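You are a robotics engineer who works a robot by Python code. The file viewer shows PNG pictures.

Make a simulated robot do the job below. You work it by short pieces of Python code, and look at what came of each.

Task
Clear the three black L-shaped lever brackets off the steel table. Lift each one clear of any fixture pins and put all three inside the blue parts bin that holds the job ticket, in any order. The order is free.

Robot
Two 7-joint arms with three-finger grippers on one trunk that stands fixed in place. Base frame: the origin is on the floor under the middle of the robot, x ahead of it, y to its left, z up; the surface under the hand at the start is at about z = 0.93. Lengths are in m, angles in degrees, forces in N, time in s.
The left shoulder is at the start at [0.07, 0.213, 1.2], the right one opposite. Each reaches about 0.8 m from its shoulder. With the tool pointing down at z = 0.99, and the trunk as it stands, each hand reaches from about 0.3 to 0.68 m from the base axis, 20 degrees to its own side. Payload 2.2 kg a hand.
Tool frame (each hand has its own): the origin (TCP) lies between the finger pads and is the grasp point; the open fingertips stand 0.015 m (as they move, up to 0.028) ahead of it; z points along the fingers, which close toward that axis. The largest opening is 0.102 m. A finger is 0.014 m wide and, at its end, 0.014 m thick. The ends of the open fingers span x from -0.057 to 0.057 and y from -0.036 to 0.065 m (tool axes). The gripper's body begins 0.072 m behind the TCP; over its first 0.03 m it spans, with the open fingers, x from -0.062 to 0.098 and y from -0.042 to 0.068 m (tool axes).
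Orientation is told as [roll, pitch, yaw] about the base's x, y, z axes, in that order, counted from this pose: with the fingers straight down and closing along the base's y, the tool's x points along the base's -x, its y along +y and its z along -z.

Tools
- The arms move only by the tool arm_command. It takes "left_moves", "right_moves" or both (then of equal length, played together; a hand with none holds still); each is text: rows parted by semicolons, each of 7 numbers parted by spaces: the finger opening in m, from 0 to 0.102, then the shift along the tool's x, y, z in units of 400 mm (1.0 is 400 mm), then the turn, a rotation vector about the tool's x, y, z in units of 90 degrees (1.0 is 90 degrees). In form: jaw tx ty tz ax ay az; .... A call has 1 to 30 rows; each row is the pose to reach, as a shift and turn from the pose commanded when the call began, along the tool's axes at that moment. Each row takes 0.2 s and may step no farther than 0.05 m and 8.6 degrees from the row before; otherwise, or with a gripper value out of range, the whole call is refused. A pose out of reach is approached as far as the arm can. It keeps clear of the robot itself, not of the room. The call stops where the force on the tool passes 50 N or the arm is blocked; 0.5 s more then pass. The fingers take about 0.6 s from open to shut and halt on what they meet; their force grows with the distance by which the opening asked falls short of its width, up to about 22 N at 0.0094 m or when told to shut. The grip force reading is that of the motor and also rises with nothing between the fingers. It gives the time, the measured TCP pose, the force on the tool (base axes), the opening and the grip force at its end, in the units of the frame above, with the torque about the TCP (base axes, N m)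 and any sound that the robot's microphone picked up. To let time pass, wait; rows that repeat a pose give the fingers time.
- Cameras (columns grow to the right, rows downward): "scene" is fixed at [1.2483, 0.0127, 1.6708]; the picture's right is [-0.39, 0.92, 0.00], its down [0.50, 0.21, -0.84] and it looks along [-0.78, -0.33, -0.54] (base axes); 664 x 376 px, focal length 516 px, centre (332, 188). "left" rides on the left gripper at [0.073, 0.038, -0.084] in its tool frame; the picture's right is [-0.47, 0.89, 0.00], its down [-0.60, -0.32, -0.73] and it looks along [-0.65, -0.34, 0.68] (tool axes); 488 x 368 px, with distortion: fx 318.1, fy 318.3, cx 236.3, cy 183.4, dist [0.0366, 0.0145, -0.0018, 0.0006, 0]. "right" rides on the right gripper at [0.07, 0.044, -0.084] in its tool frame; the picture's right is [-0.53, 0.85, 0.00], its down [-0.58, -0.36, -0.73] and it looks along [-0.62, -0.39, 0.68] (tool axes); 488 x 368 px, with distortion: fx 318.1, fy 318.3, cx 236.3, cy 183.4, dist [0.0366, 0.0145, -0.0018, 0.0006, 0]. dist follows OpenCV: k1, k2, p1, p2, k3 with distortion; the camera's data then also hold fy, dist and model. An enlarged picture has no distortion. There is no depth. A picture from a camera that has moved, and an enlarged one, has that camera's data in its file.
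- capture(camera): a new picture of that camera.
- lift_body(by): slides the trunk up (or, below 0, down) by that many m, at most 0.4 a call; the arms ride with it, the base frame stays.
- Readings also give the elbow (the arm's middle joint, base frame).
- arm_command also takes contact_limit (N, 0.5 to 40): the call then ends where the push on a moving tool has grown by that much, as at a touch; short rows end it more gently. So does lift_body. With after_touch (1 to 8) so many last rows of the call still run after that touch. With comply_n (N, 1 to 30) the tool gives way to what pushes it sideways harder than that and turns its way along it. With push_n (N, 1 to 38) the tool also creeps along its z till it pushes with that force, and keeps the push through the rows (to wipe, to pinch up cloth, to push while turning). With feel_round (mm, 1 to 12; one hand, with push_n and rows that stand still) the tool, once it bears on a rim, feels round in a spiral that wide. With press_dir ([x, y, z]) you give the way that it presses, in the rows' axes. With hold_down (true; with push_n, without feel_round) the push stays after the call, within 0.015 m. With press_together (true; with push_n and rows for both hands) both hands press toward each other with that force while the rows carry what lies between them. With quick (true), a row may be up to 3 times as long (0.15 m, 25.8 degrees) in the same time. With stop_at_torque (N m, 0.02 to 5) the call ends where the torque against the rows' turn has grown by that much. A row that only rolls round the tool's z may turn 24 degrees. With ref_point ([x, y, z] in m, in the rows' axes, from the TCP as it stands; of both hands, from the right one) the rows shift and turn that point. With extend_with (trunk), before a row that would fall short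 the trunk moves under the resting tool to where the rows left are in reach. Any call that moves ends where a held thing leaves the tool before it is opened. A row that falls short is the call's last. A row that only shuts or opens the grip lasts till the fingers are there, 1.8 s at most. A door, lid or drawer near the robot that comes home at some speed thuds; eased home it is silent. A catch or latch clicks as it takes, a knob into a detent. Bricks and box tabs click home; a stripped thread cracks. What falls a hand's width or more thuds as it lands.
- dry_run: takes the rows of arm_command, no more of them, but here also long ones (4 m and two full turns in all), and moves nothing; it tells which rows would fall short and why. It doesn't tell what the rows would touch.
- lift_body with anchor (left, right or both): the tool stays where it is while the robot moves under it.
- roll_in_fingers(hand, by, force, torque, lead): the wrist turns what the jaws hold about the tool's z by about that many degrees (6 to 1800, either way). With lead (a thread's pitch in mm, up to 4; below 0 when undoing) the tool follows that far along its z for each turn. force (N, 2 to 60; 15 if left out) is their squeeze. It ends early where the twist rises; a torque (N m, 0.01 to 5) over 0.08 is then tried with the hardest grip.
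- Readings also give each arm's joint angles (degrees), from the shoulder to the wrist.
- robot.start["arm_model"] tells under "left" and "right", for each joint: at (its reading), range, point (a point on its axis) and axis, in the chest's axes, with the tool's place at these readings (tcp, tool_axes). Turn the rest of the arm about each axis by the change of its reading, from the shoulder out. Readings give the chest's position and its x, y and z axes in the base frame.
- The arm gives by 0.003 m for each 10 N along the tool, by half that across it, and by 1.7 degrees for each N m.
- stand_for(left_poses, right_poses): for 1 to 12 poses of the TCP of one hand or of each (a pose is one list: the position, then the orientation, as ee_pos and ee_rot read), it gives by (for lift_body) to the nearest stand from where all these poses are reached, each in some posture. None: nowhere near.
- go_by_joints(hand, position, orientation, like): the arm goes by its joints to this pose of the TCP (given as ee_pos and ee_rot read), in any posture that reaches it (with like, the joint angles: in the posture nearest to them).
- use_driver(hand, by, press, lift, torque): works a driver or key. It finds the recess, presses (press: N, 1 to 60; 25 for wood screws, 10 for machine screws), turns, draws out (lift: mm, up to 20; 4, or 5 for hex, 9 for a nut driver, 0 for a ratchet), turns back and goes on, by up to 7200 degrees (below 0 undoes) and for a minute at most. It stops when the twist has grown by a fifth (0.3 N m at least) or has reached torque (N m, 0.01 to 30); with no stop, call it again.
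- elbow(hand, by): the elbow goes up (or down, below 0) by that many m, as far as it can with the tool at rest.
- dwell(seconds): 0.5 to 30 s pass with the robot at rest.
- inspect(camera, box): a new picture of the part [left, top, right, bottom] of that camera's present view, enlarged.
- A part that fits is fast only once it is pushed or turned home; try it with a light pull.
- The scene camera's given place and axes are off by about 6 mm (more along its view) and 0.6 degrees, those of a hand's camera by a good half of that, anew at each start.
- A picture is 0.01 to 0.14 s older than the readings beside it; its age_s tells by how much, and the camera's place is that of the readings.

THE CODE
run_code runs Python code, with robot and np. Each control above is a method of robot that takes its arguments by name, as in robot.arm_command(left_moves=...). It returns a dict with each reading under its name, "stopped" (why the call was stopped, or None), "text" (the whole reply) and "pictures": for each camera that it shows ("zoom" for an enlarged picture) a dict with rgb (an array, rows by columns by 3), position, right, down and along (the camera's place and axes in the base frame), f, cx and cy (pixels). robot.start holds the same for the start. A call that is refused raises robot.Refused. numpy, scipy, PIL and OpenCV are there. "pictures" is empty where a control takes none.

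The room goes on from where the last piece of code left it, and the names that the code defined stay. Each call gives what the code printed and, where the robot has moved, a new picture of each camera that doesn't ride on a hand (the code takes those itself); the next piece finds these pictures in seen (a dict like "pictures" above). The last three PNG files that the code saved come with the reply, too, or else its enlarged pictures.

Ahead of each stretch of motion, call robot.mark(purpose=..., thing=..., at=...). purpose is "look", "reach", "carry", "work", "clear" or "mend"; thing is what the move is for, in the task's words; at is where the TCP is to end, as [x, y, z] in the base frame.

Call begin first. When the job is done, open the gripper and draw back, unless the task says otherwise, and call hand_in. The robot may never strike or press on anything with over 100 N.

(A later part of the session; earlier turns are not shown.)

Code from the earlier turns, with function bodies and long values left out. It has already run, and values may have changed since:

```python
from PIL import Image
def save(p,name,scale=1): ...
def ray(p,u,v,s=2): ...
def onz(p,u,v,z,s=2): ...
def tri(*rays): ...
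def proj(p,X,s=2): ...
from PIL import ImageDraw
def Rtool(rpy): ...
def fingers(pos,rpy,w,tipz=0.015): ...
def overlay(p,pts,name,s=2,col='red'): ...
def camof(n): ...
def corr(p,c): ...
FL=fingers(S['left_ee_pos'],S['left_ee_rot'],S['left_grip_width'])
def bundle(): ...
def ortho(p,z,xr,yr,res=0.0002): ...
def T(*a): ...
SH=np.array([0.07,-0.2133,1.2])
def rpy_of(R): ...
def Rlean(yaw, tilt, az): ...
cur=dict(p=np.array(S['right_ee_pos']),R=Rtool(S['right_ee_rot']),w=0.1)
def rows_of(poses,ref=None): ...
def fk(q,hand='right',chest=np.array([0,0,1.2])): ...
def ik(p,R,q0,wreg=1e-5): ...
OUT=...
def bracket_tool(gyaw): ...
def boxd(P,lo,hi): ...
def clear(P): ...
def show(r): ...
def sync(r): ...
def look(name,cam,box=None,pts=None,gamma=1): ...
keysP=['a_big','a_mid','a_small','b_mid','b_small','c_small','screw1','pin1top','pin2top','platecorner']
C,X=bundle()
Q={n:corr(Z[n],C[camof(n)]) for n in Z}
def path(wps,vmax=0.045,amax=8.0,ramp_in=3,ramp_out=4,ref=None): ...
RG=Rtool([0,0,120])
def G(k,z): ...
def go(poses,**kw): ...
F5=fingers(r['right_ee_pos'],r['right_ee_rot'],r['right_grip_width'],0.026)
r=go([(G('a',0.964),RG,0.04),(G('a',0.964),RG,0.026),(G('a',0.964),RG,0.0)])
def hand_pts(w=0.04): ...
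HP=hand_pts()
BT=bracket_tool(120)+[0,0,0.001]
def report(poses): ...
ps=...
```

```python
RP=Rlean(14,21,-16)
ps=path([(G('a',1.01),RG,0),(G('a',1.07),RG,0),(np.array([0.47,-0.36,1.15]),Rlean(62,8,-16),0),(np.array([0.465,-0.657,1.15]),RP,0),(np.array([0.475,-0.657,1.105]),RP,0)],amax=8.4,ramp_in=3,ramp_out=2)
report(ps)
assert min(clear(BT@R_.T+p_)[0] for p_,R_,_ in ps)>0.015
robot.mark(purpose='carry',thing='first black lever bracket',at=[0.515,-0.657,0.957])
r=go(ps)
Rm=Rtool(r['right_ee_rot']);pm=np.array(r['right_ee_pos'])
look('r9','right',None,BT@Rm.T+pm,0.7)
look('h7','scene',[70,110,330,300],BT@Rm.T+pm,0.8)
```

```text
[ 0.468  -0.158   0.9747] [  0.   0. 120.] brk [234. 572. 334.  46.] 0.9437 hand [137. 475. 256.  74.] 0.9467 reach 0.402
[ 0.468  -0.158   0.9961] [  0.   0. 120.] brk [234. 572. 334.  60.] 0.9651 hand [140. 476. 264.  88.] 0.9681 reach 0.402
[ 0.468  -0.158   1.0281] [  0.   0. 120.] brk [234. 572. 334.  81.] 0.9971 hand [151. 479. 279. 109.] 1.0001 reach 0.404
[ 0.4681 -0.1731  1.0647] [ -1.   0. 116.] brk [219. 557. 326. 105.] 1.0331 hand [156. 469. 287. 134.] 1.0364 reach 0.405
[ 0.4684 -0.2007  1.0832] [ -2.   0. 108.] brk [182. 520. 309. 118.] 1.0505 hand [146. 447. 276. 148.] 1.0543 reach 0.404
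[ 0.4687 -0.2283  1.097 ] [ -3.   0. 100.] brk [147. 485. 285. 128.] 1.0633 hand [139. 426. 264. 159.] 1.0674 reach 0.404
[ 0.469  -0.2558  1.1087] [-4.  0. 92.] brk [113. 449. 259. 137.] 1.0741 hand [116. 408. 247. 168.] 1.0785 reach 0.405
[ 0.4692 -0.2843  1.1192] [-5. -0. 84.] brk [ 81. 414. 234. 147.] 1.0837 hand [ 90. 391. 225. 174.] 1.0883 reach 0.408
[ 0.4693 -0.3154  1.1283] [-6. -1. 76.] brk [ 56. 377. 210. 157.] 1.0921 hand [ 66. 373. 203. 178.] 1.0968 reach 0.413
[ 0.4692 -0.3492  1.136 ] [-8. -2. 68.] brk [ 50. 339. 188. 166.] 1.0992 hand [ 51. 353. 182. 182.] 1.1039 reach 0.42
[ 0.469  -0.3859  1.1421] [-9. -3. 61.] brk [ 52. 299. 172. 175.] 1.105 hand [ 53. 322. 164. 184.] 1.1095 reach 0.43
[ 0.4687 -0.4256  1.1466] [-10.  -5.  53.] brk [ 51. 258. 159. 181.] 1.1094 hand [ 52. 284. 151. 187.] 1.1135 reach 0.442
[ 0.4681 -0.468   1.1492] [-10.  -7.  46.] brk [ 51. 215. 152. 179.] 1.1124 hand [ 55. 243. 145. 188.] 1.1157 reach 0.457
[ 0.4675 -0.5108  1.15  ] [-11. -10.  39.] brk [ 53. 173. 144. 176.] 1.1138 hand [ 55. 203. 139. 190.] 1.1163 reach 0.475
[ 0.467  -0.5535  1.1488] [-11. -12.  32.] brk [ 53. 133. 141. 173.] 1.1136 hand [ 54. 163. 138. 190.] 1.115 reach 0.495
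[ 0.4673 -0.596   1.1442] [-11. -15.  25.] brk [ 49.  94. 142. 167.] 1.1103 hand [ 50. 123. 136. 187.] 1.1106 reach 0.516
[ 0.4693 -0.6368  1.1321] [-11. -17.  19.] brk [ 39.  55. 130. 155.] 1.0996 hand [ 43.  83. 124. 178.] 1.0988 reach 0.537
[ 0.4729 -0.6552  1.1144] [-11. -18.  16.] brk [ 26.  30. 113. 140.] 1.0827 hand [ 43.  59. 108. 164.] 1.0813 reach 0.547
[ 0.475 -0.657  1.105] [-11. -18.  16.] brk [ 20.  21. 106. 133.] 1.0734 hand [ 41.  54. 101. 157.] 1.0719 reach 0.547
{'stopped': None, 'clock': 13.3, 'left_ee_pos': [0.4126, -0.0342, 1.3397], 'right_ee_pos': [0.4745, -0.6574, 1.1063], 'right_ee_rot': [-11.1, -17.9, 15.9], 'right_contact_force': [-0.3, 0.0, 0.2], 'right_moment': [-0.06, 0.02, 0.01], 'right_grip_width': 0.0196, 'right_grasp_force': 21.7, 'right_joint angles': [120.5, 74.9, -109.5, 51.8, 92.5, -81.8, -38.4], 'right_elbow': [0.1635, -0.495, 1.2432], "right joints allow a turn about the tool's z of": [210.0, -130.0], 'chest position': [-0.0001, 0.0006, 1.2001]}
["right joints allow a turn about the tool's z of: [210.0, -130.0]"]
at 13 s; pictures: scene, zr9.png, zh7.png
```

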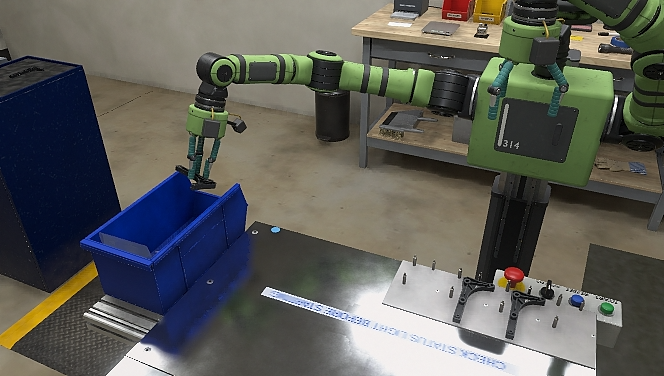

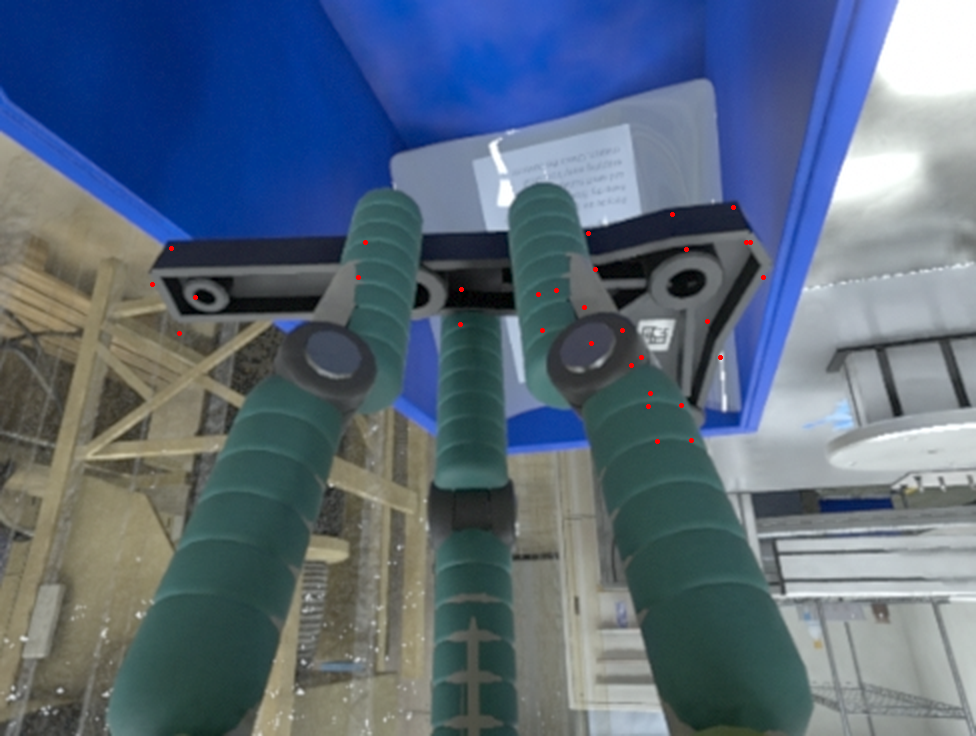

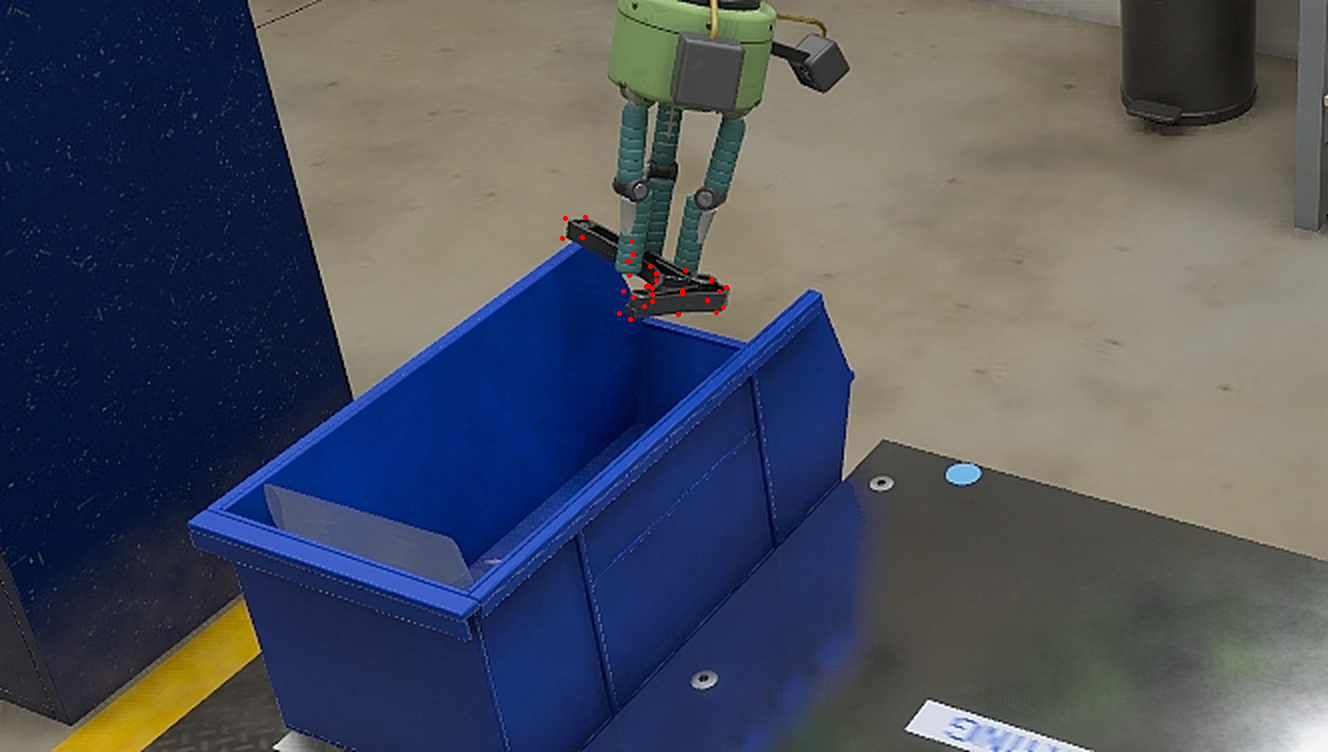

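```python
print('ticket corner out',T(('r9',391,156),('r3',134,160)))
print('label corner',T(('r9',473,162),('r3',281,151)))
print('floor edges',[onz(Q['r9'],u,v,0.921) for u,v in [(322,5),(405,145),(706,20),(707,72)]])
print('rim',[onz(Q['r9'],u,v,1.059) for u,v in [(0,88),(188,237),(858,3),(741,410)]])
print('back inner near',T(('r3',787,515),('bin',511,436),('r9',741,411)))
print('ticket near',onz(Q['r9'],714,78,0.945),onz(Q['r9'],714,78,0.93))
```

```text
ticket corner out (array([ 0.5956, -0.7359,  0.9445]), [0.8, 0.8])
label corner (array([ 0.6223, -0.7027,  0.9354]), [0.3, 0.3])
floor edges [array([ 0.5311, -0.7362,  0.921 ]), array([ 0.6146, -0.7372,  0.921 ]), array([ 0.5889, -0.5898,  0.921 ]), array([ 0.6171, -0.5889,  0.921 ])]
rim [array([ 0.4339, -0.7344,  1.059 ]), array([ 0.484 , -0.7365,  1.059 ]), array([ 0.4655, -0.5864,  1.059 ]), array([ 0.6913, -0.5913,  1.059 ])]
back inner near (array([ 0.7233, -0.5903,  1.0554]), [4.1, 2.1, 5.4])
ticket near [ 0.596  -0.5897  0.945 ] [ 0.6121 -0.5873  0.93  ]
at 13 s; pictures: none, as the robot has not moved
```

```python
P1=np.array([0.515,-0.657,0.956])
ps=path([(np.array([0.51,-0.657,1.0]),RP,0),(P1,RP,0)],vmax=0.035,ramp_in=2,ramp_out=4)
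report(ps)
r=go(ps)
look('r10','right',None,None,0.7)
look('h8','scene',[70,110,330,300],None,0.8)
```

```text
[ 0.4784 -0.657   1.0949] [-11. -18.  16.] brk [ 15.  15.  99. 123.] 1.0632 hand [ 39.  53.  94. 147.] 1.0618 reach 0.547
[ 0.4849 -0.657   1.0746] [-11. -18.  16.] brk [ 13.  12.  88. 105.] 1.0429 hand [ 32.  52.  82. 129.] 1.0415 reach 0.548
[ 0.4943 -0.657   1.044 ] [-11. -18.  16.] brk [13. 12. 79. 78.] 1.0123 hand [ 23.  48.  73. 102.] 1.0109 reach 0.551
[ 0.5031 -0.657   1.0132] [-11. -18.  16.] brk [13. 12. 78. 51.] 0.9815 hand [19. 48. 64. 75.] 0.9801 reach 0.555
[ 0.5091 -0.657   0.9889] [-11. -18.  16.] brk [13. 12. 79. 30.] 0.9572 hand [16. 43. 45. 54.] 0.9558 reach 0.559
[ 0.5127 -0.657   0.9711] [-11. -18.  16.] brk [13. 12. 77. 15.] 0.9395 hand [14. 43. 27. 39.] 0.9381 reach 0.562
[ 0.5145 -0.657   0.9601] [-11. -18.  16.] brk [13. 12. 74.  7.] 0.9285 hand [13. 43. 17. 31.] 0.9271 reach 0.564
[ 0.515 -0.657  0.956] [-11. -18.  16.] brk [13. 12. 73.  4.] 0.9244 hand [13. 43. 12. 28.] 0.9229 reach 0.564
{'stopped': None, 'clock': 15.3, 'left_ee_pos': [0.4128, -0.0343, 1.3396], 'right_ee_pos': [0.5162, -0.6565, 0.9555], 'right_ee_rot': [-10.9, -18.2, 15.7], 'right_contact_force': [-0.2, 0.5, -0.5], 'right_moment': [-0.01, 0.02, 0.02], 'right_grip_width': 0.0196, 'right_grasp_force': 21.7, 'right_joint angles': [91.5, 67.4, -106.9, 40.3, 107.5, -59.8, -44.0], 'right_elbow': [0.2111, -0.4819, 1.1944], "right joints allow a turn about the tool's z of": [220.0, -120.0], 'chest position': [0.0, 0.0004, 1.2001]}
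["right joints allow a turn about the tool's z of: [220.0, -120.0]"]
at 15 s; pictures: scene, zr10.png, zh8.png
```

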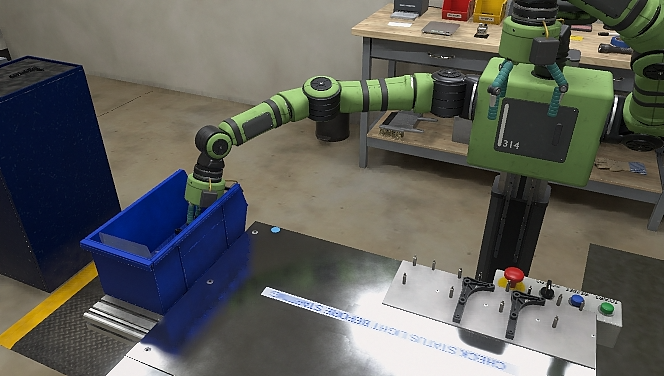

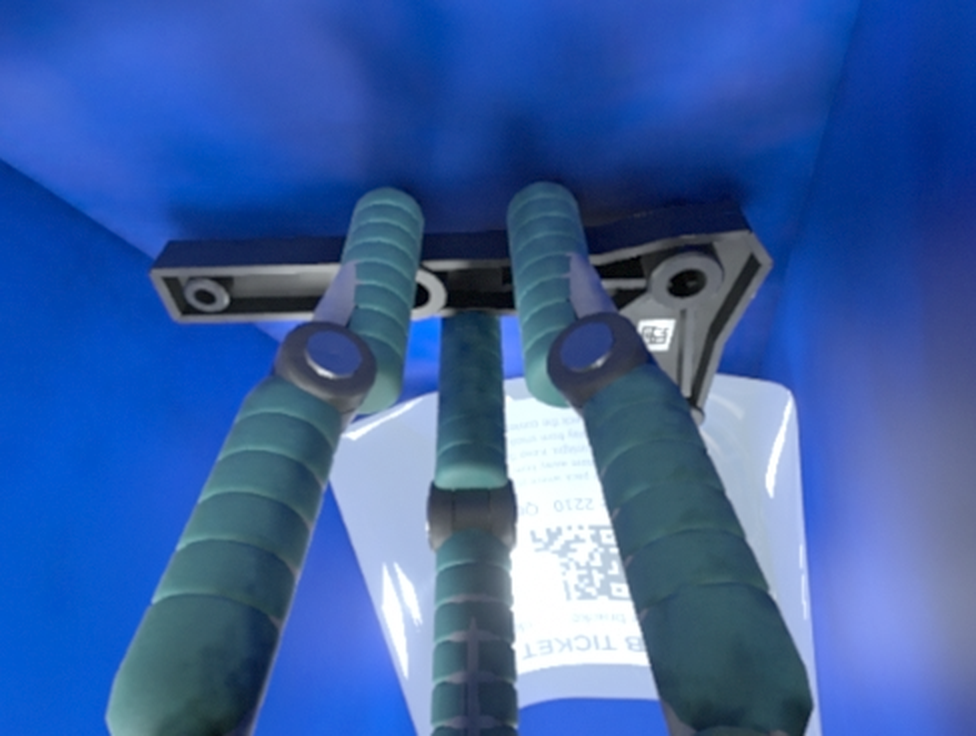

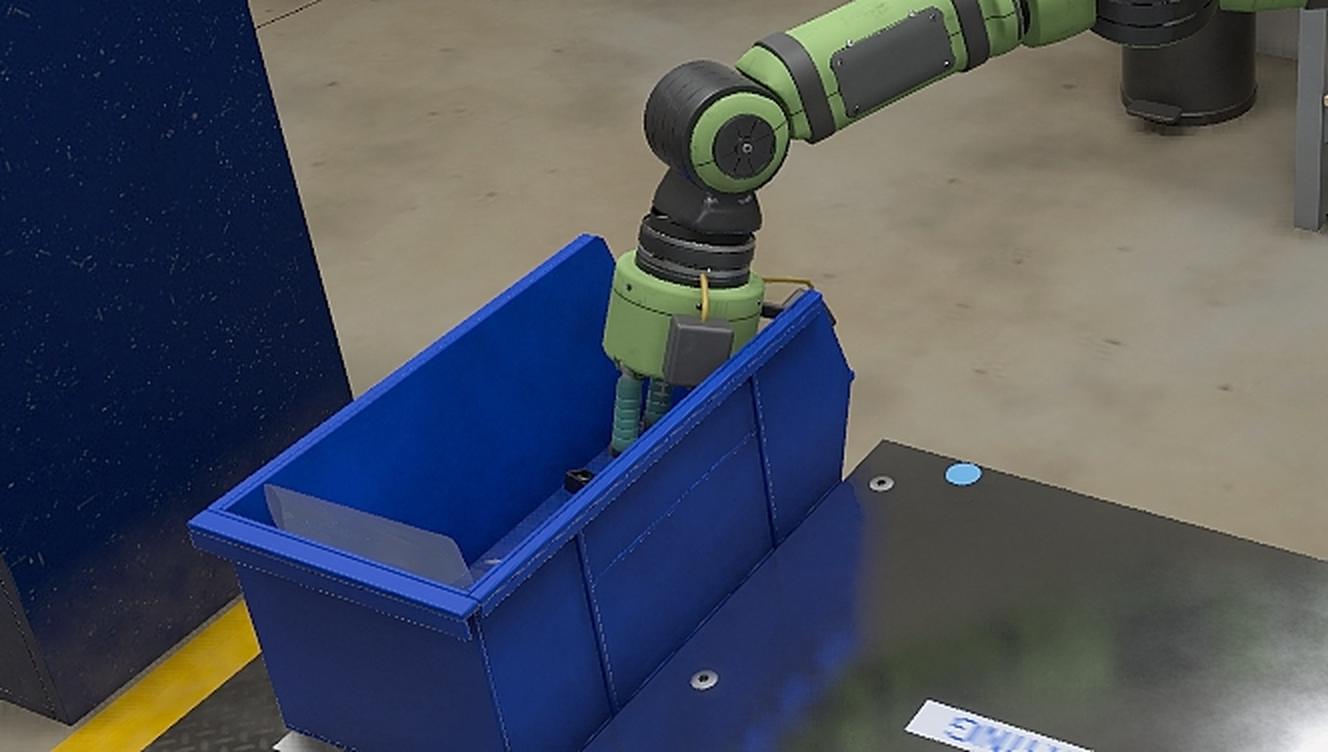

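```python
robot.mark(purpose='clear',thing='first black lever bracket',at=[0.475,-0.657,1.11])
r=go([(P1+[0,0,0.001],RP,0.03),(P1+[0,0,0.002],RP,0.044)])
look('r11','right',None,None,0.7)
print('estop',T(('b',955,125),('r4',700,360)),'switch',T(('c',775,80),('r4',695,418)))
def back_path(k,RPk,p_up):
    return path([(p_up,RPk,0.046),(np.array([0.465,-0.65,1.135]),RPk,0.05),(np.array([0.47,-0.42,1.125]),Rlean(62,8,-16),0.056),(np.array([0.468,-0.2,1.02]),Rlean(108,0,0),0.056),(G(k,1.025),RG,0.056),(G(k,0.964),RG,0.056)],amax=8.4,vmax=0.048,ramp_in=2,ramp_out=4)
def lclear(poses):
    d=[]
    for p_,R_,_ in poses:
        w=p_-0.2135*R_[:,2];d.append(np.linalg.norm(FL-w,axis=1).min())
    return min(d)
ps=back_path('b',RP,np.array([0.49,-0.657,1.04]));print(len(ps),lclear(ps));report(ps)
print(robot.dry_run(right_moves=rows_of(ps))['text'])
```

```text
{'stopped': None, 'clock': 16.6, 'left_ee_pos': [0.4128, -0.0345, 1.3394], 'right_ee_pos': [0.5158, -0.6586, 0.9582], 'right_ee_rot': [-10.9, -18.4, 15.8], 'right_contact_force': [0.1, -0.4, 0.6], 'right_moment': [-0.02, -0.01, 0.0], 'right_grip_width': 0.0417, 'right_grasp_force': 0.1, 'right_joint angles': [94.1, 67.1, -111.7, 40.3, 110.2, -59.1, -44.5], 'right_elbow': [0.2106, -0.4805, 1.2017], "right joints allow a turn about the tool's z of": [220.0, -120.0], 'chest position': [0.0001, 0.0004, 1.2007]}
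["right joints allow a turn about the tool's z of: [220.0, -120.0]"]
estop (array([0.3624, 0.0249, 0.9508]), [1.1, 1.1]) switch (array([0.362 , 0.0956, 0.9434]), [0.5, 0.5])
22 0.1010797365428029
[ 0.5106 -0.657   0.9726] [-11. -18.  16.] brk [13. 12. 75. 18.] 0.941 hand [14. 43. 29. 42.] 0.9396 reach 0.56
[ 0.5018 -0.6567  1.0019] [-11. -18.  16.] brk [12. 13. 76. 44.] 0.9703 hand [17. 45. 57. 68.] 0.9688 reach 0.554
[ 0.4889 -0.6557  1.0459] [-11. -18.  16.] brk [11. 14. 75. 83.] 1.0143 hand [ 21.  49.  69. 107.] 1.0129 reach 0.547
[ 0.4768 -0.6532  1.0901] [-11. -18.  16.] brk [ 10.  17.  94. 121.] 1.0584 hand [ 35.  56.  89. 145.] 1.057 reach 0.543
[ 0.469  -0.6245  1.121 ] [-11. -16.  21.] brk [ 27.  57. 121. 149.] 1.088 hand [ 28.  89. 114. 171.] 1.0876 reach 0.528
[ 0.4672 -0.5866  1.1291] [-11. -13.  29.] brk [ 34.  94. 126. 158.] 1.0945 hand [ 34. 126. 121. 177.] 1.0954 reach 0.509
[ 0.4672 -0.5492  1.1304] [-11. -11.  36.] brk [ 34. 130. 122. 162.] 1.0946 hand [ 36. 161. 120. 177.] 1.0967 reach 0.491
[ 0.468  -0.512   1.1285] [-11.  -8.  44.] brk [ 31. 167. 122. 164.] 1.0918 hand [ 34. 196. 118. 175.] 1.095 reach 0.474
[ 0.4686 -0.4746  1.124 ] [-10.  -6.  51.] brk [ 26. 204. 127. 165.] 1.087 hand [ 30. 232. 119. 172.] 1.0909 reach 0.459
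[ 0.469  -0.437   1.1169] [-9. -4. 59.] brk [ 20. 244. 132. 159.] 1.0799 hand [ 23. 268. 123. 167.] 1.0843 reach 0.444
[ 0.4692 -0.3993  1.107 ] [-7. -2. 67.] brk [ 17. 285. 143. 148.] 1.0704 hand [ 15. 297. 132. 162.] 1.075 reach 0.43
[ 0.4693 -0.3615  1.0944] [-6. -1. 74.] brk [  8. 328. 161. 135.] 1.0585 hand [  8. 319. 149. 155.] 1.0631 reach 0.418
[ 0.4691 -0.3237  1.0788] [-5. -0. 82.] brk [ 34. 372. 185. 121.] 1.0439 hand [ 44. 341. 174. 147.] 1.0483 reach 0.408
[ 0.4688 -0.2853  1.0612] [-3.  0. 90.] brk [ 80. 418. 218. 106.] 1.0273 hand [ 77. 367. 201. 137.] 1.0314 reach 0.4
[ 0.4685 -0.2438  1.0445] [-2.  0. 98.] brk [129. 467. 258.  93.] 1.0118 hand [ 89. 399. 218. 124.] 1.0155 reach 0.397
[ 0.4682 -0.2     1.0311] [ -1.   0. 105.] brk [180. 518. 302.  83.] 0.9993 hand [115. 437. 245. 114.] 1.0026 reach 0.398
[ 0.468  -0.1549  1.0232] [ -0.   0. 112.] brk [232. 570. 344.  77.] 0.9921 hand [151. 480. 280. 108.] 0.9951 reach 0.404
[ 0.468  -0.1091  1.0216] [ -0.   0. 116.] brk [283. 621. 386.  76.] 0.9906 hand [193. 526. 319. 106.] 0.9936 reach 0.413
[ 0.468  -0.0766  1.0077] [ -0.   0. 119.] brk [316. 654. 416.  68.] 0.9767 hand [222. 557. 343.  96.] 0.9797 reach 0.421
[ 0.468  -0.0635  0.9857] [ -0.   0. 120.] brk [328. 666. 428.  53.] 0.9547 hand [232. 569. 348.  81.] 0.9577 reach 0.425
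[ 0.468 -0.061  0.97 ] [ -0.   0. 120.] brk [331. 669. 431.  43.] 0.939 hand [234. 571. 347.  70.] 0.942 reach 0.426
[ 0.468  -0.0608  0.964 ] [  0.   0. 120.] brk [331. 669. 431.  39.] 0.933 hand [234. 572. 345.  66.] 0.936 reach 0.427
every row is in reach
at 17 s; pictures: scene, zr11.png
```

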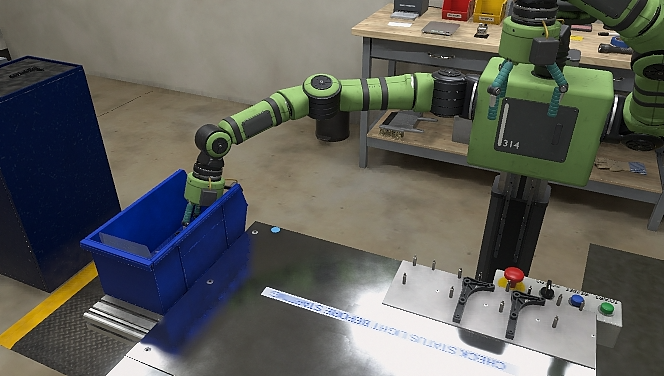

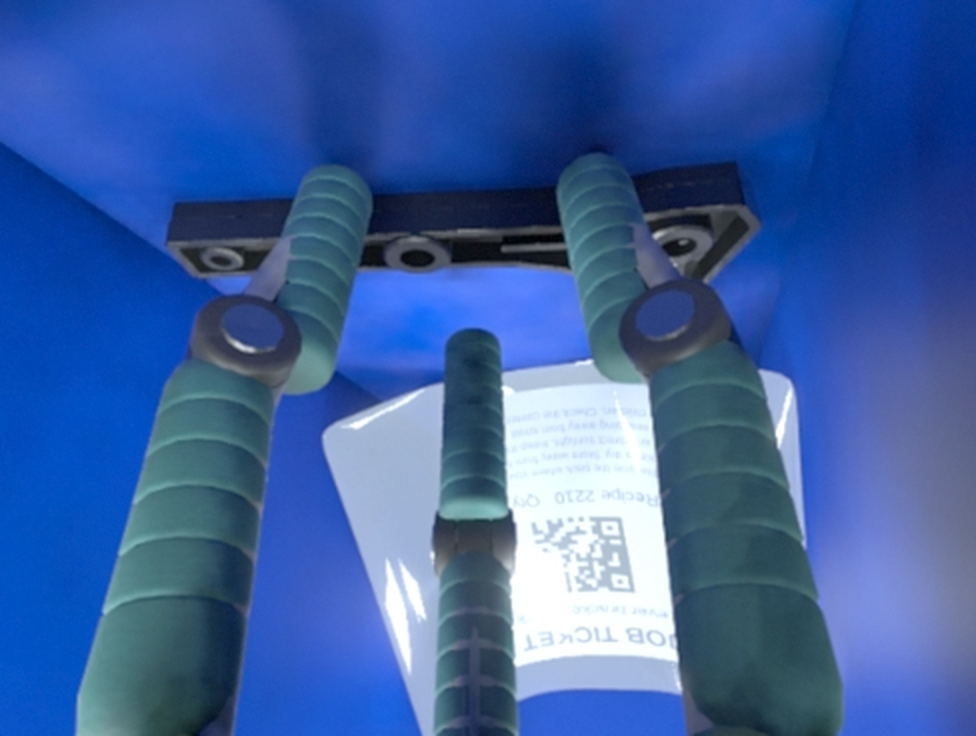

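```python
UP=np.array([0.475,-0.657,1.11])
r=go(path([(np.array([0.5,-0.657,1.02]),RP,0.046),(UP,RP,0.05)],vmax=0.048,ramp_in=2,ramp_out=1))
look('r12','right',None,None,0.7)
def reach_path(k):
    return path([(np.array([0.47,-0.62,1.15]),Rlean(22,17,-16),0.052),(np.array([0.47,-0.42,1.13]),Rlean(62,8,-16),0.056),(np.array([0.468,-0.2,1.025]),Rlean(108,0,0),0.056),(G(k,1.03),RG,0.056),(G(k,0.985),RG,0.056),(G(k,0.9645),RG,0.056)],amax=8.4,vmax=0.048,ramp_in=1,ramp_out=4)
ps=reach_path('b');print(len(ps),lclear(ps));report(ps[:5]+ps[-7:])
assert lclear(ps)>0.08
robot.mark(purpose='reach',thing='second black lever bracket',at=list(G('b',0.9645)))
r=go(ps)
look('r13','right',None,None,0.7)
look('h9','scene',[415,252,525,324])
```

```text
{'stopped': None, 'clock': 18.1, 'left_ee_pos': [0.4126, -0.0342, 1.3395], 'right_ee_pos': [0.4773, -0.6577, 1.1104], 'right_ee_rot': [-11.1, -18.0, 15.8], 'right_contact_force': [0.3, 0.1, 0.9], 'right_moment': [-0.01, 0.02, 0.01], 'right_grip_width': 0.0486, 'right_grasp_force': 0.1, 'right_joint angles': [117.9, 74.3, -105.1, 50.7, 91.1, -83.0, -38.8], 'right_elbow': [0.1711, -0.4959, 1.2422], "right joints allow a turn about the tool's z of": [210.0, -130.0], 'chest position': [0.0, 0.0007, 1.2007]}
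["right joints allow a turn about the tool's z of: [210.0, -130.0]"]
18 0.09090273351273079
[ 0.4732 -0.6392  1.1243] [-11. -16.  19.] brk [ 31.  48. 124. 147.] 1.0915 hand [ 38.  77. 118. 170.] 1.091 reach 0.542
[ 0.4711 -0.6008  1.1382] [-11. -13.  27.] brk [ 43.  86. 136. 160.] 1.1037 hand [ 44. 116. 131. 180.] 1.1047 reach 0.525
[ 0.4702 -0.5611  1.142 ] [-11. -10.  35.] brk [ 45. 123. 134. 166.] 1.1062 hand [ 47. 153. 132. 182.] 1.1084 reach 0.506
[ 0.47   -0.5207  1.1401] [-10.  -7.  43.] brk [ 42. 161. 131. 169.] 1.1034 hand [ 46. 190. 129. 181.] 1.1067 reach 0.486
[ 0.47   -0.4801  1.1344] [-10.  -5.  51.] brk [ 36. 201. 135. 170.] 1.0974 hand [ 40. 228. 128. 177.] 1.1014 reach 0.467
[ 0.4682 -0.1909  1.0339] [ -1.   0. 107.] brk [191. 529. 311.  85.] 1.0023 hand [124. 446. 254. 116.] 1.0056 reach 0.399
[ 0.468  -0.1438  1.0275] [ -0.   0. 113.] brk [245. 583. 355.  80.] 0.9965 hand [163. 492. 292. 110.] 0.9995 reach 0.406
[ 0.468  -0.0962  1.0269] [  0.   0. 117.] brk [297. 635. 398.  80.] 0.9959 hand [207. 539. 333. 109.] 0.9989 reach 0.417
[ 0.468  -0.0625  1.0139] [  0.   0. 120.] brk [329. 667. 429.  72.] 0.9829 hand [237. 572. 358. 100.] 0.9859 reach 0.426
[ 0.468  -0.0608  0.9873] [  0.   0. 120.] brk [331. 669. 431.  54.] 0.9563 hand [235. 572. 351.  82.] 0.9593 reach 0.426
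[ 0.468  -0.0608  0.9707] [  0.   0. 120.] brk [331. 669. 431.  43.] 0.9397 hand [234. 572. 347.  71.] 0.9427 reach 0.427
[ 0.468  -0.0608  0.9645] [  0.   0. 120.] brk [331. 669. 431.  39.] 0.9335 hand [234. 572. 345.  67.] 0.9365 reach 0.427
{'stopped': None, 'clock': 22.2, 'left_ee_pos': [0.4128, -0.0343, 1.3395], 'right_ee_pos': [0.468, -0.0613, 0.9649], 'right_ee_rot': [0.2, 0.1, 119.8], 'right_contact_force': [1.1, 0.5, 1.0], 'right_moment': [-0.03, -0.02, 0.01], 'right_grip_width': 0.0546, 'right_grasp_force': 0.0, 'right_joint angles': [100.8, 23.3, -108.1, 97.3, 98.4, -75.4, -48.6], 'right_elbow': [0.3528, -0.3094, 1.241], "right joints allow a turn about the tool's z of": [240.0, -120.0], 'chest position': [0.0001, 0.0005, 1.2008]}
["right joints allow a turn about the tool's z of: [240.0, -120.0]"]
at 22 s; pictures: scene, zr12.png, zr13.png, zh9.png
```

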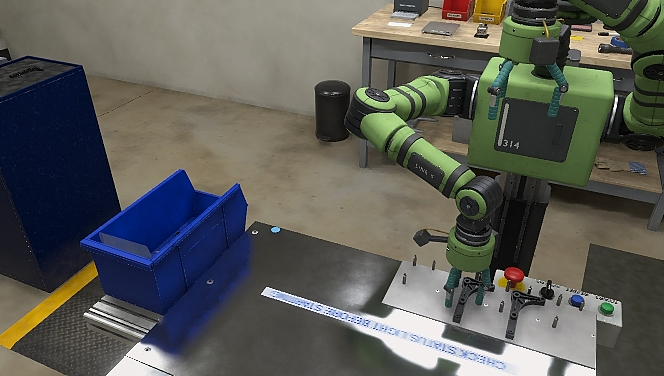

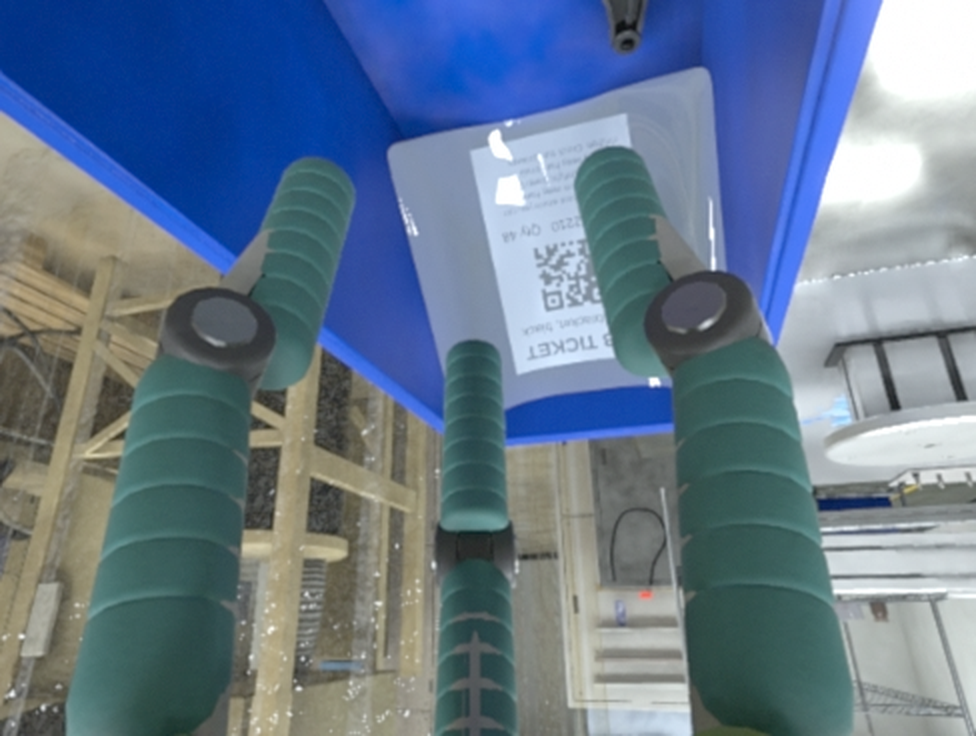

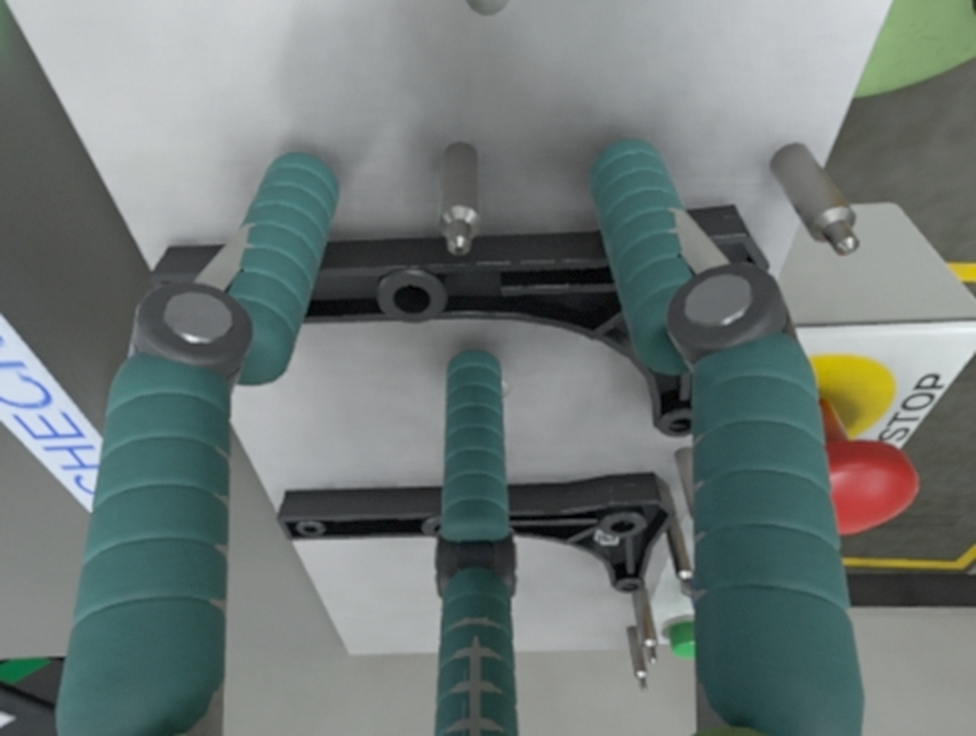

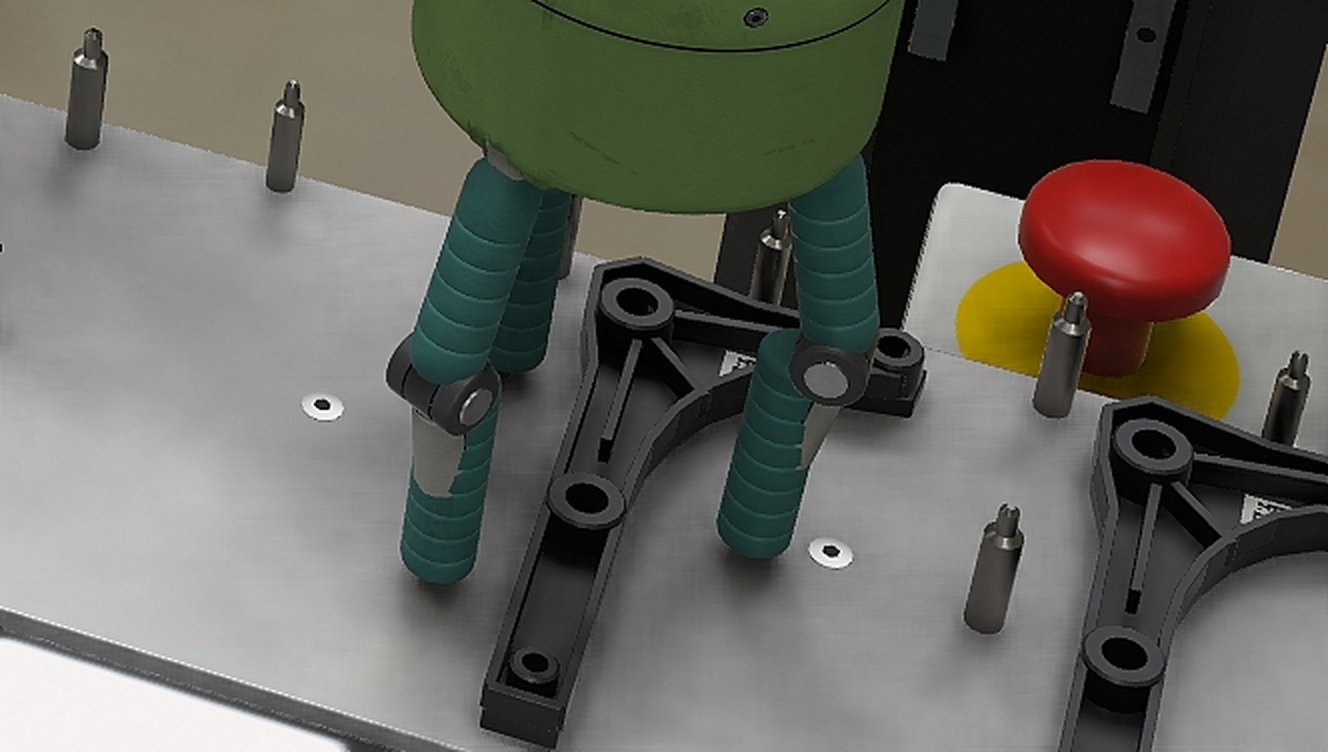

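```python
r=go([(G('b',0.9645),RG,0.04),(G('b',0.9645),RG,0.026),(G('b',0.9645),RG,0.0)])
look('r14','right',None,None,0.7)
BOSS=np.array([[0.523,0],[0.4794,0],[0.4236,-0.002],[0.4148,0.046]])-[0.468,-0.0045]
def fit2d(src,dst):
    a=src-src.mean(0);b=dst-dst.mean(0);th=np.arctan2((a[:,0]*b[:,1]-a[:,1]*b[:,0]).sum(),(a*b).sum())
    R2=np.array([[np.cos(th),-np.sin(th)],[np.sin(th),np.cos(th)]]);return R2,dst.mean(0)-R2@src.mean(0),np.degrees(th)
obs=np.array([onz(Q['r11'],222,258,0.933),onz(Q['r11'],416,255,0.934),onz(Q['r11'],678,243,0.936),onz(Q['r12'],626,42,0.934)]);print(obs)
R2,t2,th=fit2d(BOSS,obs[:,:2]);A1=OUT@R2.T+t2;print(t2,th)
def plan_img(polys,name):
    s=4000;im=Image.new('RGB',(900,700),'white');d=ImageDraw.Draw(im)
    f=lambda q:((q[0]-0.40)*s,(-0.575-q[1])*s)
    d.rectangle([f((0.432,-0.589)),f((0.62,-0.737))],outline='blue');d.line([f((0.595,-0.589)),f((0.595,-0.737))],fill='gray')
    for P_,c in polys: d.polygon([f(q) for q in P_],outline=c)
    im.save(name)
for yaw,t,az,x,y in [(20,13,-10,0.463,-0.657),(18,12,-12,0.463,-0.657),(15,12,-15,0.466,-0.657)]:
    RP2=Rlean(yaw,t,az);P2=np.array([x,y,0.9545]);report([(P2,RP2,0)])
RP2=Rlean(18,12,-12);P2=np.array([0.463,-0.657,0.9545])
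plan_img([(A1,'black'),((BT@RP2.T+P2)[:-1:2],'red')],'plan.png')
```

```text
{'stopped': None, 'clock': 23.5, 'left_ee_pos': [0.4127, -0.0344, 1.3395], 'right_ee_pos': [0.4681, -0.0614, 0.9651], 'right_ee_rot': [0.1, 0.1, 119.8], 'right_contact_force': [1.8, 0.1, -0.3], 'right_mean force': [0.05, 0.07, 0.03], 'right_moment': [0.01, 0.02, -0.02], 'right_grip_width': 0.0198, 'right_grasp_force': 21.7, 'right_joint angles': [100.8, 23.3, -108.1, 97.3, 98.4, -75.4, -48.6], 'right_elbow': [0.3566, -0.3065, 1.2443], "right joints allow a turn about the tool's z of": [240.0, -120.0], 'chest position': [0.0, 0.0005, 1.2008]}
["right joints allow a turn about the tool's z of: [240.0, -120.0]"]
[[ 0.5088 -0.7104  0.933 ]
 [ 0.5199 -0.6698  0.934 ]
 [ 0.5308 -0.6168  0.936 ]
 [ 0.5811 -0.6216  0.934 ]]
[ 0.5182 -0.6581] -105.4294394214639
[ 0.463  -0.657   0.9545] [ -7. -11.  21.] brk [10. 14. 23. 40.] 0.9226 hand [20. 39. 10. 63.] 0.9229 reach 0.557
[ 0.463  -0.657   0.9545] [ -6. -10.  19.] brk [10. 14. 21. 38.] 0.9226 hand [19. 39.  9. 63.] 0.9231 reach 0.559
[ 0.466  -0.657   0.9545] [ -6. -10.  16.] brk [11. 14. 20. 34.] 0.9226 hand [18. 40. 11. 61.] 0.9231 reach 0.559
at 24 s; pictures: scene, zr14.png, plan.png
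```

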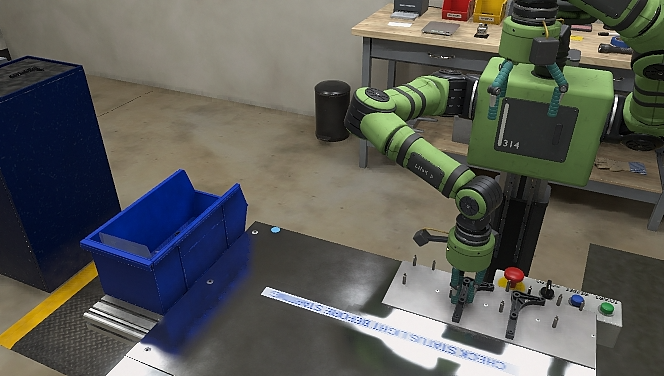

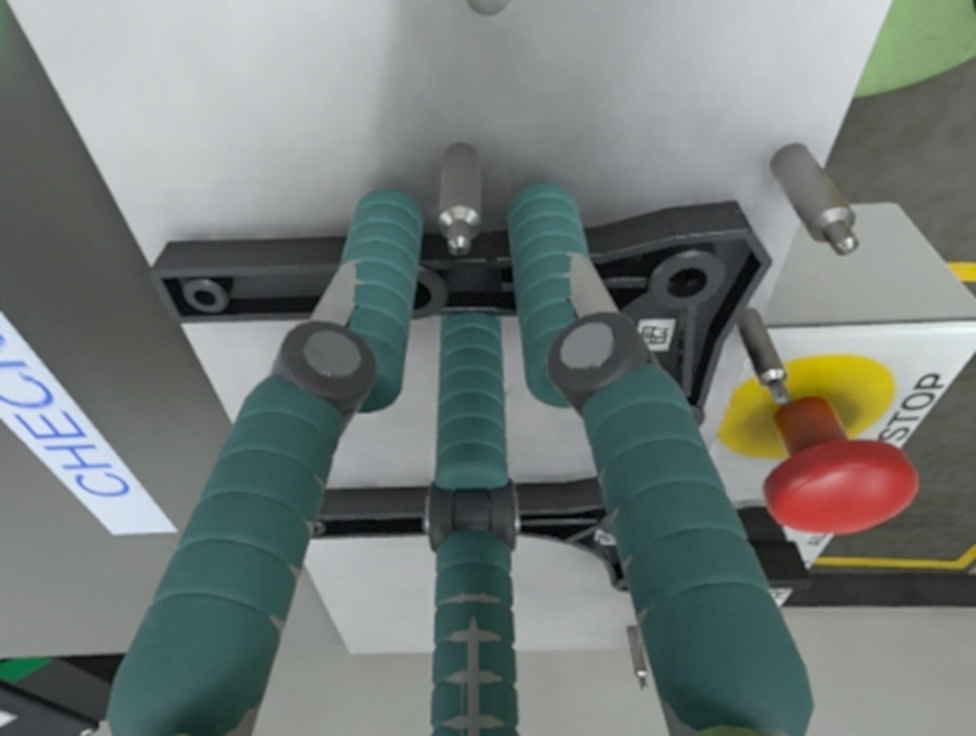

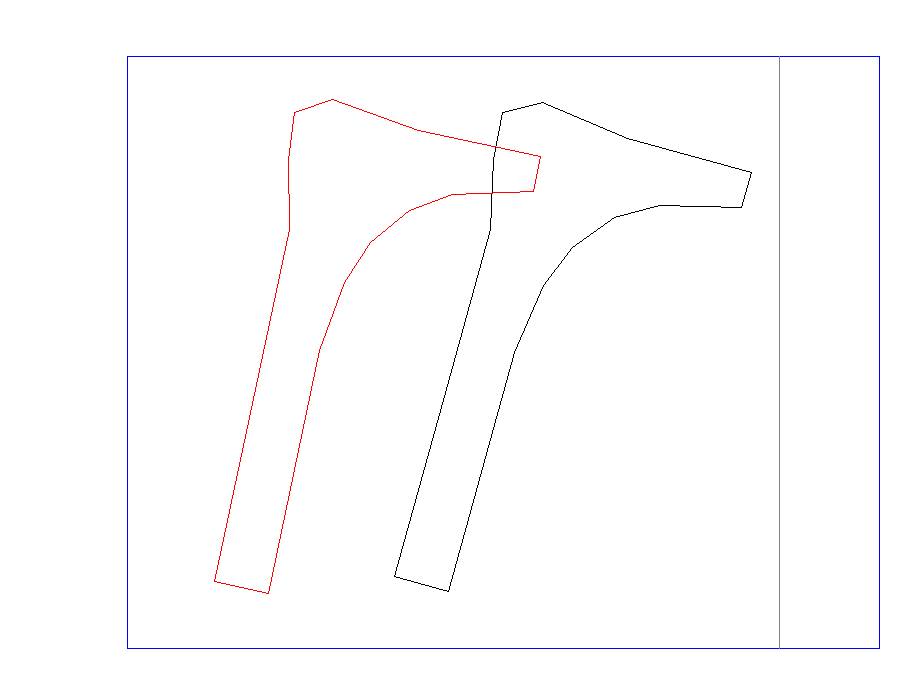

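```python
RP2=Rlean(15,14.5,-15);P2=np.array([0.468,-0.6575,0.9555])
def carry_path(k,RPk,Pk,xup):
    return path([(G(k,1.0),RG,0),(G(k,1.035),RG,0),(np.array([0.468,-0.2,1.035]),Rlean(100,0,0),0),(np.array([0.47,-0.42,1.14]),Rlean(56,7,-16),0),(np.array([xup-0.003,Pk[1],1.145]),RPk,0),(np.array([xup,Pk[1],1.07]),RPk,0),(Pk,RPk,0)],amax=8.4,vmax=0.045,ramp_in=3,ramp_out=5)
ps=carry_path('b',RP2,P2,0.466);print(len(ps),lclear(ps));report(ps)
print(robot.dry_run(right_moves=rows_of(ps))['text'])
```

```text
23 0.08408439138632715
[ 0.468  -0.0608  0.9757] [  0.   0. 120.] brk [331. 669. 431.  46.] 0.9447 hand [234. 572. 348.  74.] 0.9477 reach 0.426
[ 0.468  -0.0608  0.998 ] [  0.   0. 120.] brk [331. 669. 431.  61.] 0.967 hand [236. 573. 354.  89.] 0.97 reach 0.426
[ 0.468  -0.0693  1.0276] [ -0.   0. 119.] brk [323. 661. 424.  81.] 0.9966 hand [234. 566. 357. 109.] 0.9996 reach 0.425
[ 0.468  -0.1131  1.0347] [ -0.   0. 112.] brk [275. 613. 386.  85.] 1.0037 hand [194. 523. 322. 115.] 1.0067 reach 0.413
[ 0.468  -0.1576  1.0368] [ -0.   0. 106.] brk [223. 561. 343.  86.] 1.0057 hand [155. 480. 283. 118.] 1.0087 reach 0.405
[ 0.4682 -0.2013  1.0457] [-1.  0. 99.] brk [172. 510. 297.  93.] 1.014 hand [124. 441. 252. 125.] 1.0172 reach 0.4
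[ 0.4685 -0.2438  1.0593] [-2. -0. 91.] brk [122. 460. 253. 104.] 1.0268 hand [102. 406. 229. 136.] 1.0303 reach 0.4
[ 0.4688 -0.2851  1.0761] [-3. -0. 83.] brk [ 73. 411. 214. 118.] 1.0427 hand [ 80. 376. 206. 145.] 1.0465 reach 0.405
[ 0.4691 -0.3257  1.0947] [-4. -1. 75.] brk [ 27. 364. 183. 134.] 1.0604 hand [ 42. 352. 176. 155.] 1.0645 reach 0.414
[ 0.4692 -0.3671  1.1112] [-5. -1. 67.] brk [ 23. 318. 160. 149.] 1.0762 hand [ 23. 329. 153. 165.] 1.0803 reach 0.427
[ 0.469  -0.4097  1.1244] [-6. -2. 59.] brk [ 32. 272. 147. 163.] 1.0889 hand [ 32. 296. 138. 172.] 1.093 reach 0.442
[ 0.4685 -0.4533  1.134 ] [-7. -4. 51.] brk [ 37. 227. 140. 172.] 1.0984 hand [ 41. 254. 133. 178.] 1.1022 reach 0.461
[ 0.4676 -0.4975  1.1401] [-8. -6. 43.] brk [ 44. 183. 136. 171.] 1.1047 hand [ 47. 213. 131. 182.] 1.1079 reach 0.481
[ 0.4664 -0.542   1.1426] [-8. -7. 36.] brk [ 47. 141. 133. 169.] 1.1078 hand [ 49. 172. 132. 185.] 1.1102 reach 0.503
[ 0.4652 -0.5866  1.1416] [-8. -9. 28.] brk [ 47. 100. 135. 166.] 1.1077 hand [ 48. 131. 132. 185.] 1.1093 reach 0.527
[ 0.4642 -0.6305  1.1342] [ -8. -11.  20.] brk [ 40.  61. 129. 158.] 1.1015 hand [ 43.  90. 124. 182.] 1.102 reach 0.551
[ 0.4646 -0.6575  1.1037] [ -7. -13.  16.] brk [ 18.  20.  98. 136.] 1.0718 hand [ 40.  54.  95. 162.] 1.0717 reach 0.561
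[ 0.4659 -0.6575  1.0591] [ -7. -13.  16.] brk [ 12.  13.  62. 105.] 1.0272 hand [ 27.  49.  57. 131.] 1.0271 reach 0.555
[ 0.4667 -0.6575  1.0224] [ -7. -13.  16.] brk [12. 13. 44. 80.] 0.9905 hand [ 24.  46.  38. 106.] 0.9905 reach 0.552
[ 0.4673 -0.6575  0.9937] [ -7. -13.  16.] brk [12. 13. 37. 61.] 0.9619 hand [20. 41. 27. 86.] 0.9618 reach 0.552
[ 0.4677 -0.6575  0.973 ] [ -7. -13.  16.] brk [12. 13. 30. 47.] 0.9411 hand [19. 40. 17. 72.] 0.9411 reach 0.553
[ 0.4679 -0.6575  0.9603] [ -7. -13.  16.] brk [12. 13. 26. 38.] 0.9284 hand [18. 40. 14. 64.] 0.9283 reach 0.553
[ 0.468  -0.6575  0.9555] [ -7. -13.  16.] brk [12. 13. 24. 35.] 0.9236 hand [17. 40. 12. 60.] 0.9236 reach 0.554
every row is in reach
at 24 s; pictures: scene
```

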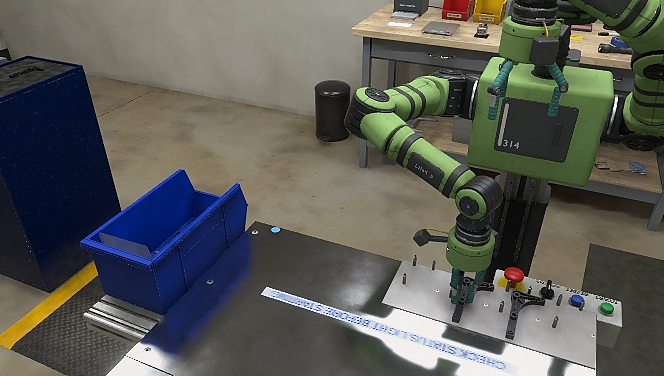

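```python
def carry_path(k,RPk,Pk,xup):
    return path([(G(k,1.0),RG,0),(G(k,1.035),RG,0),(np.array([0.468,-0.2,1.035]),Rlean(100,0,0),0),(np.array([0.47,-0.42,1.14]),Rlean(56,7,-16),0),(np.array([xup-0.003,Pk[1],1.145]),RPk,0),(np.array([xup,Pk[1],1.1]),RPk,0)],amax=8.4,vmax=0.045,ramp_in=3,ramp_out=2)
robot.mark(purpose='carry',thing='second black lever bracket',at=list(P2))
r=go(carry_path('b',RP2,P2,0.465))
look('r15','right',None,None,0.7)
assert not r['stopped'] and abs(r['right_grip_width']-0.0198)<0.001 and abs(r['right_ee_pos'][1]-P2[1])<0.003
r=go(path([(P2,RP2,0)],vmax=0.035,ramp_in=2,ramp_out=4))
look('r16','right',None,None,0.7)
```

```text
{'stopped': None, 'clock': 27.8, 'left_ee_pos': [0.4126, -0.0341, 1.3397], 'right_ee_pos': [0.466, -0.6565, 1.101], 'right_ee_rot': [-7.5, -12.6, 16.0], 'right_contact_force': [0.6, -0.1, -0.9], 'right_moment': [-0.02, 0.0, 0.0], 'right_grip_width': 0.0198, 'right_grasp_force': 21.6, 'right_joint angles': [119.8, 70.0, -112.8, 43.5, 96.1, -86.7, -43.2], 'right_elbow': [0.1887, -0.4892, 1.2541], "right joints allow a turn about the tool's z of": [210.0, -130.0], 'chest position': [-0.0001, 0.0006, 1.2008]}
["right joints allow a turn about the tool's z of: [210.0, -130.0]"]
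{'stopped': None, 'clock': 29.8, 'left_ee_pos': [0.4127, -0.0344, 1.3396], 'right_ee_pos': [0.4666, -0.6577, 0.9555], 'right_ee_rot': [-7.5, -12.6, 16.1], 'right_contact_force': [-0.2, 0.2, -0.2], 'right_moment': [0.01, -0.03, 0.05], 'right_grip_width': 0.0198, 'right_grasp_force': 21.5, 'right_joint angles': [96.9, 73.6, -111.2, 48.5, 104.3, -66.1, -42.6], 'right_elbow': [0.1818, -0.4931, 1.203], "right joints allow a turn about the tool's z of": [220.0, -130.0], 'chest position': [0.0, 0.0004, 1.2008]}
["right joints allow a turn about the tool's z of: [220.0, -130.0]"]
at 30 s; pictures: scene, zr15.png, zr16.png
```

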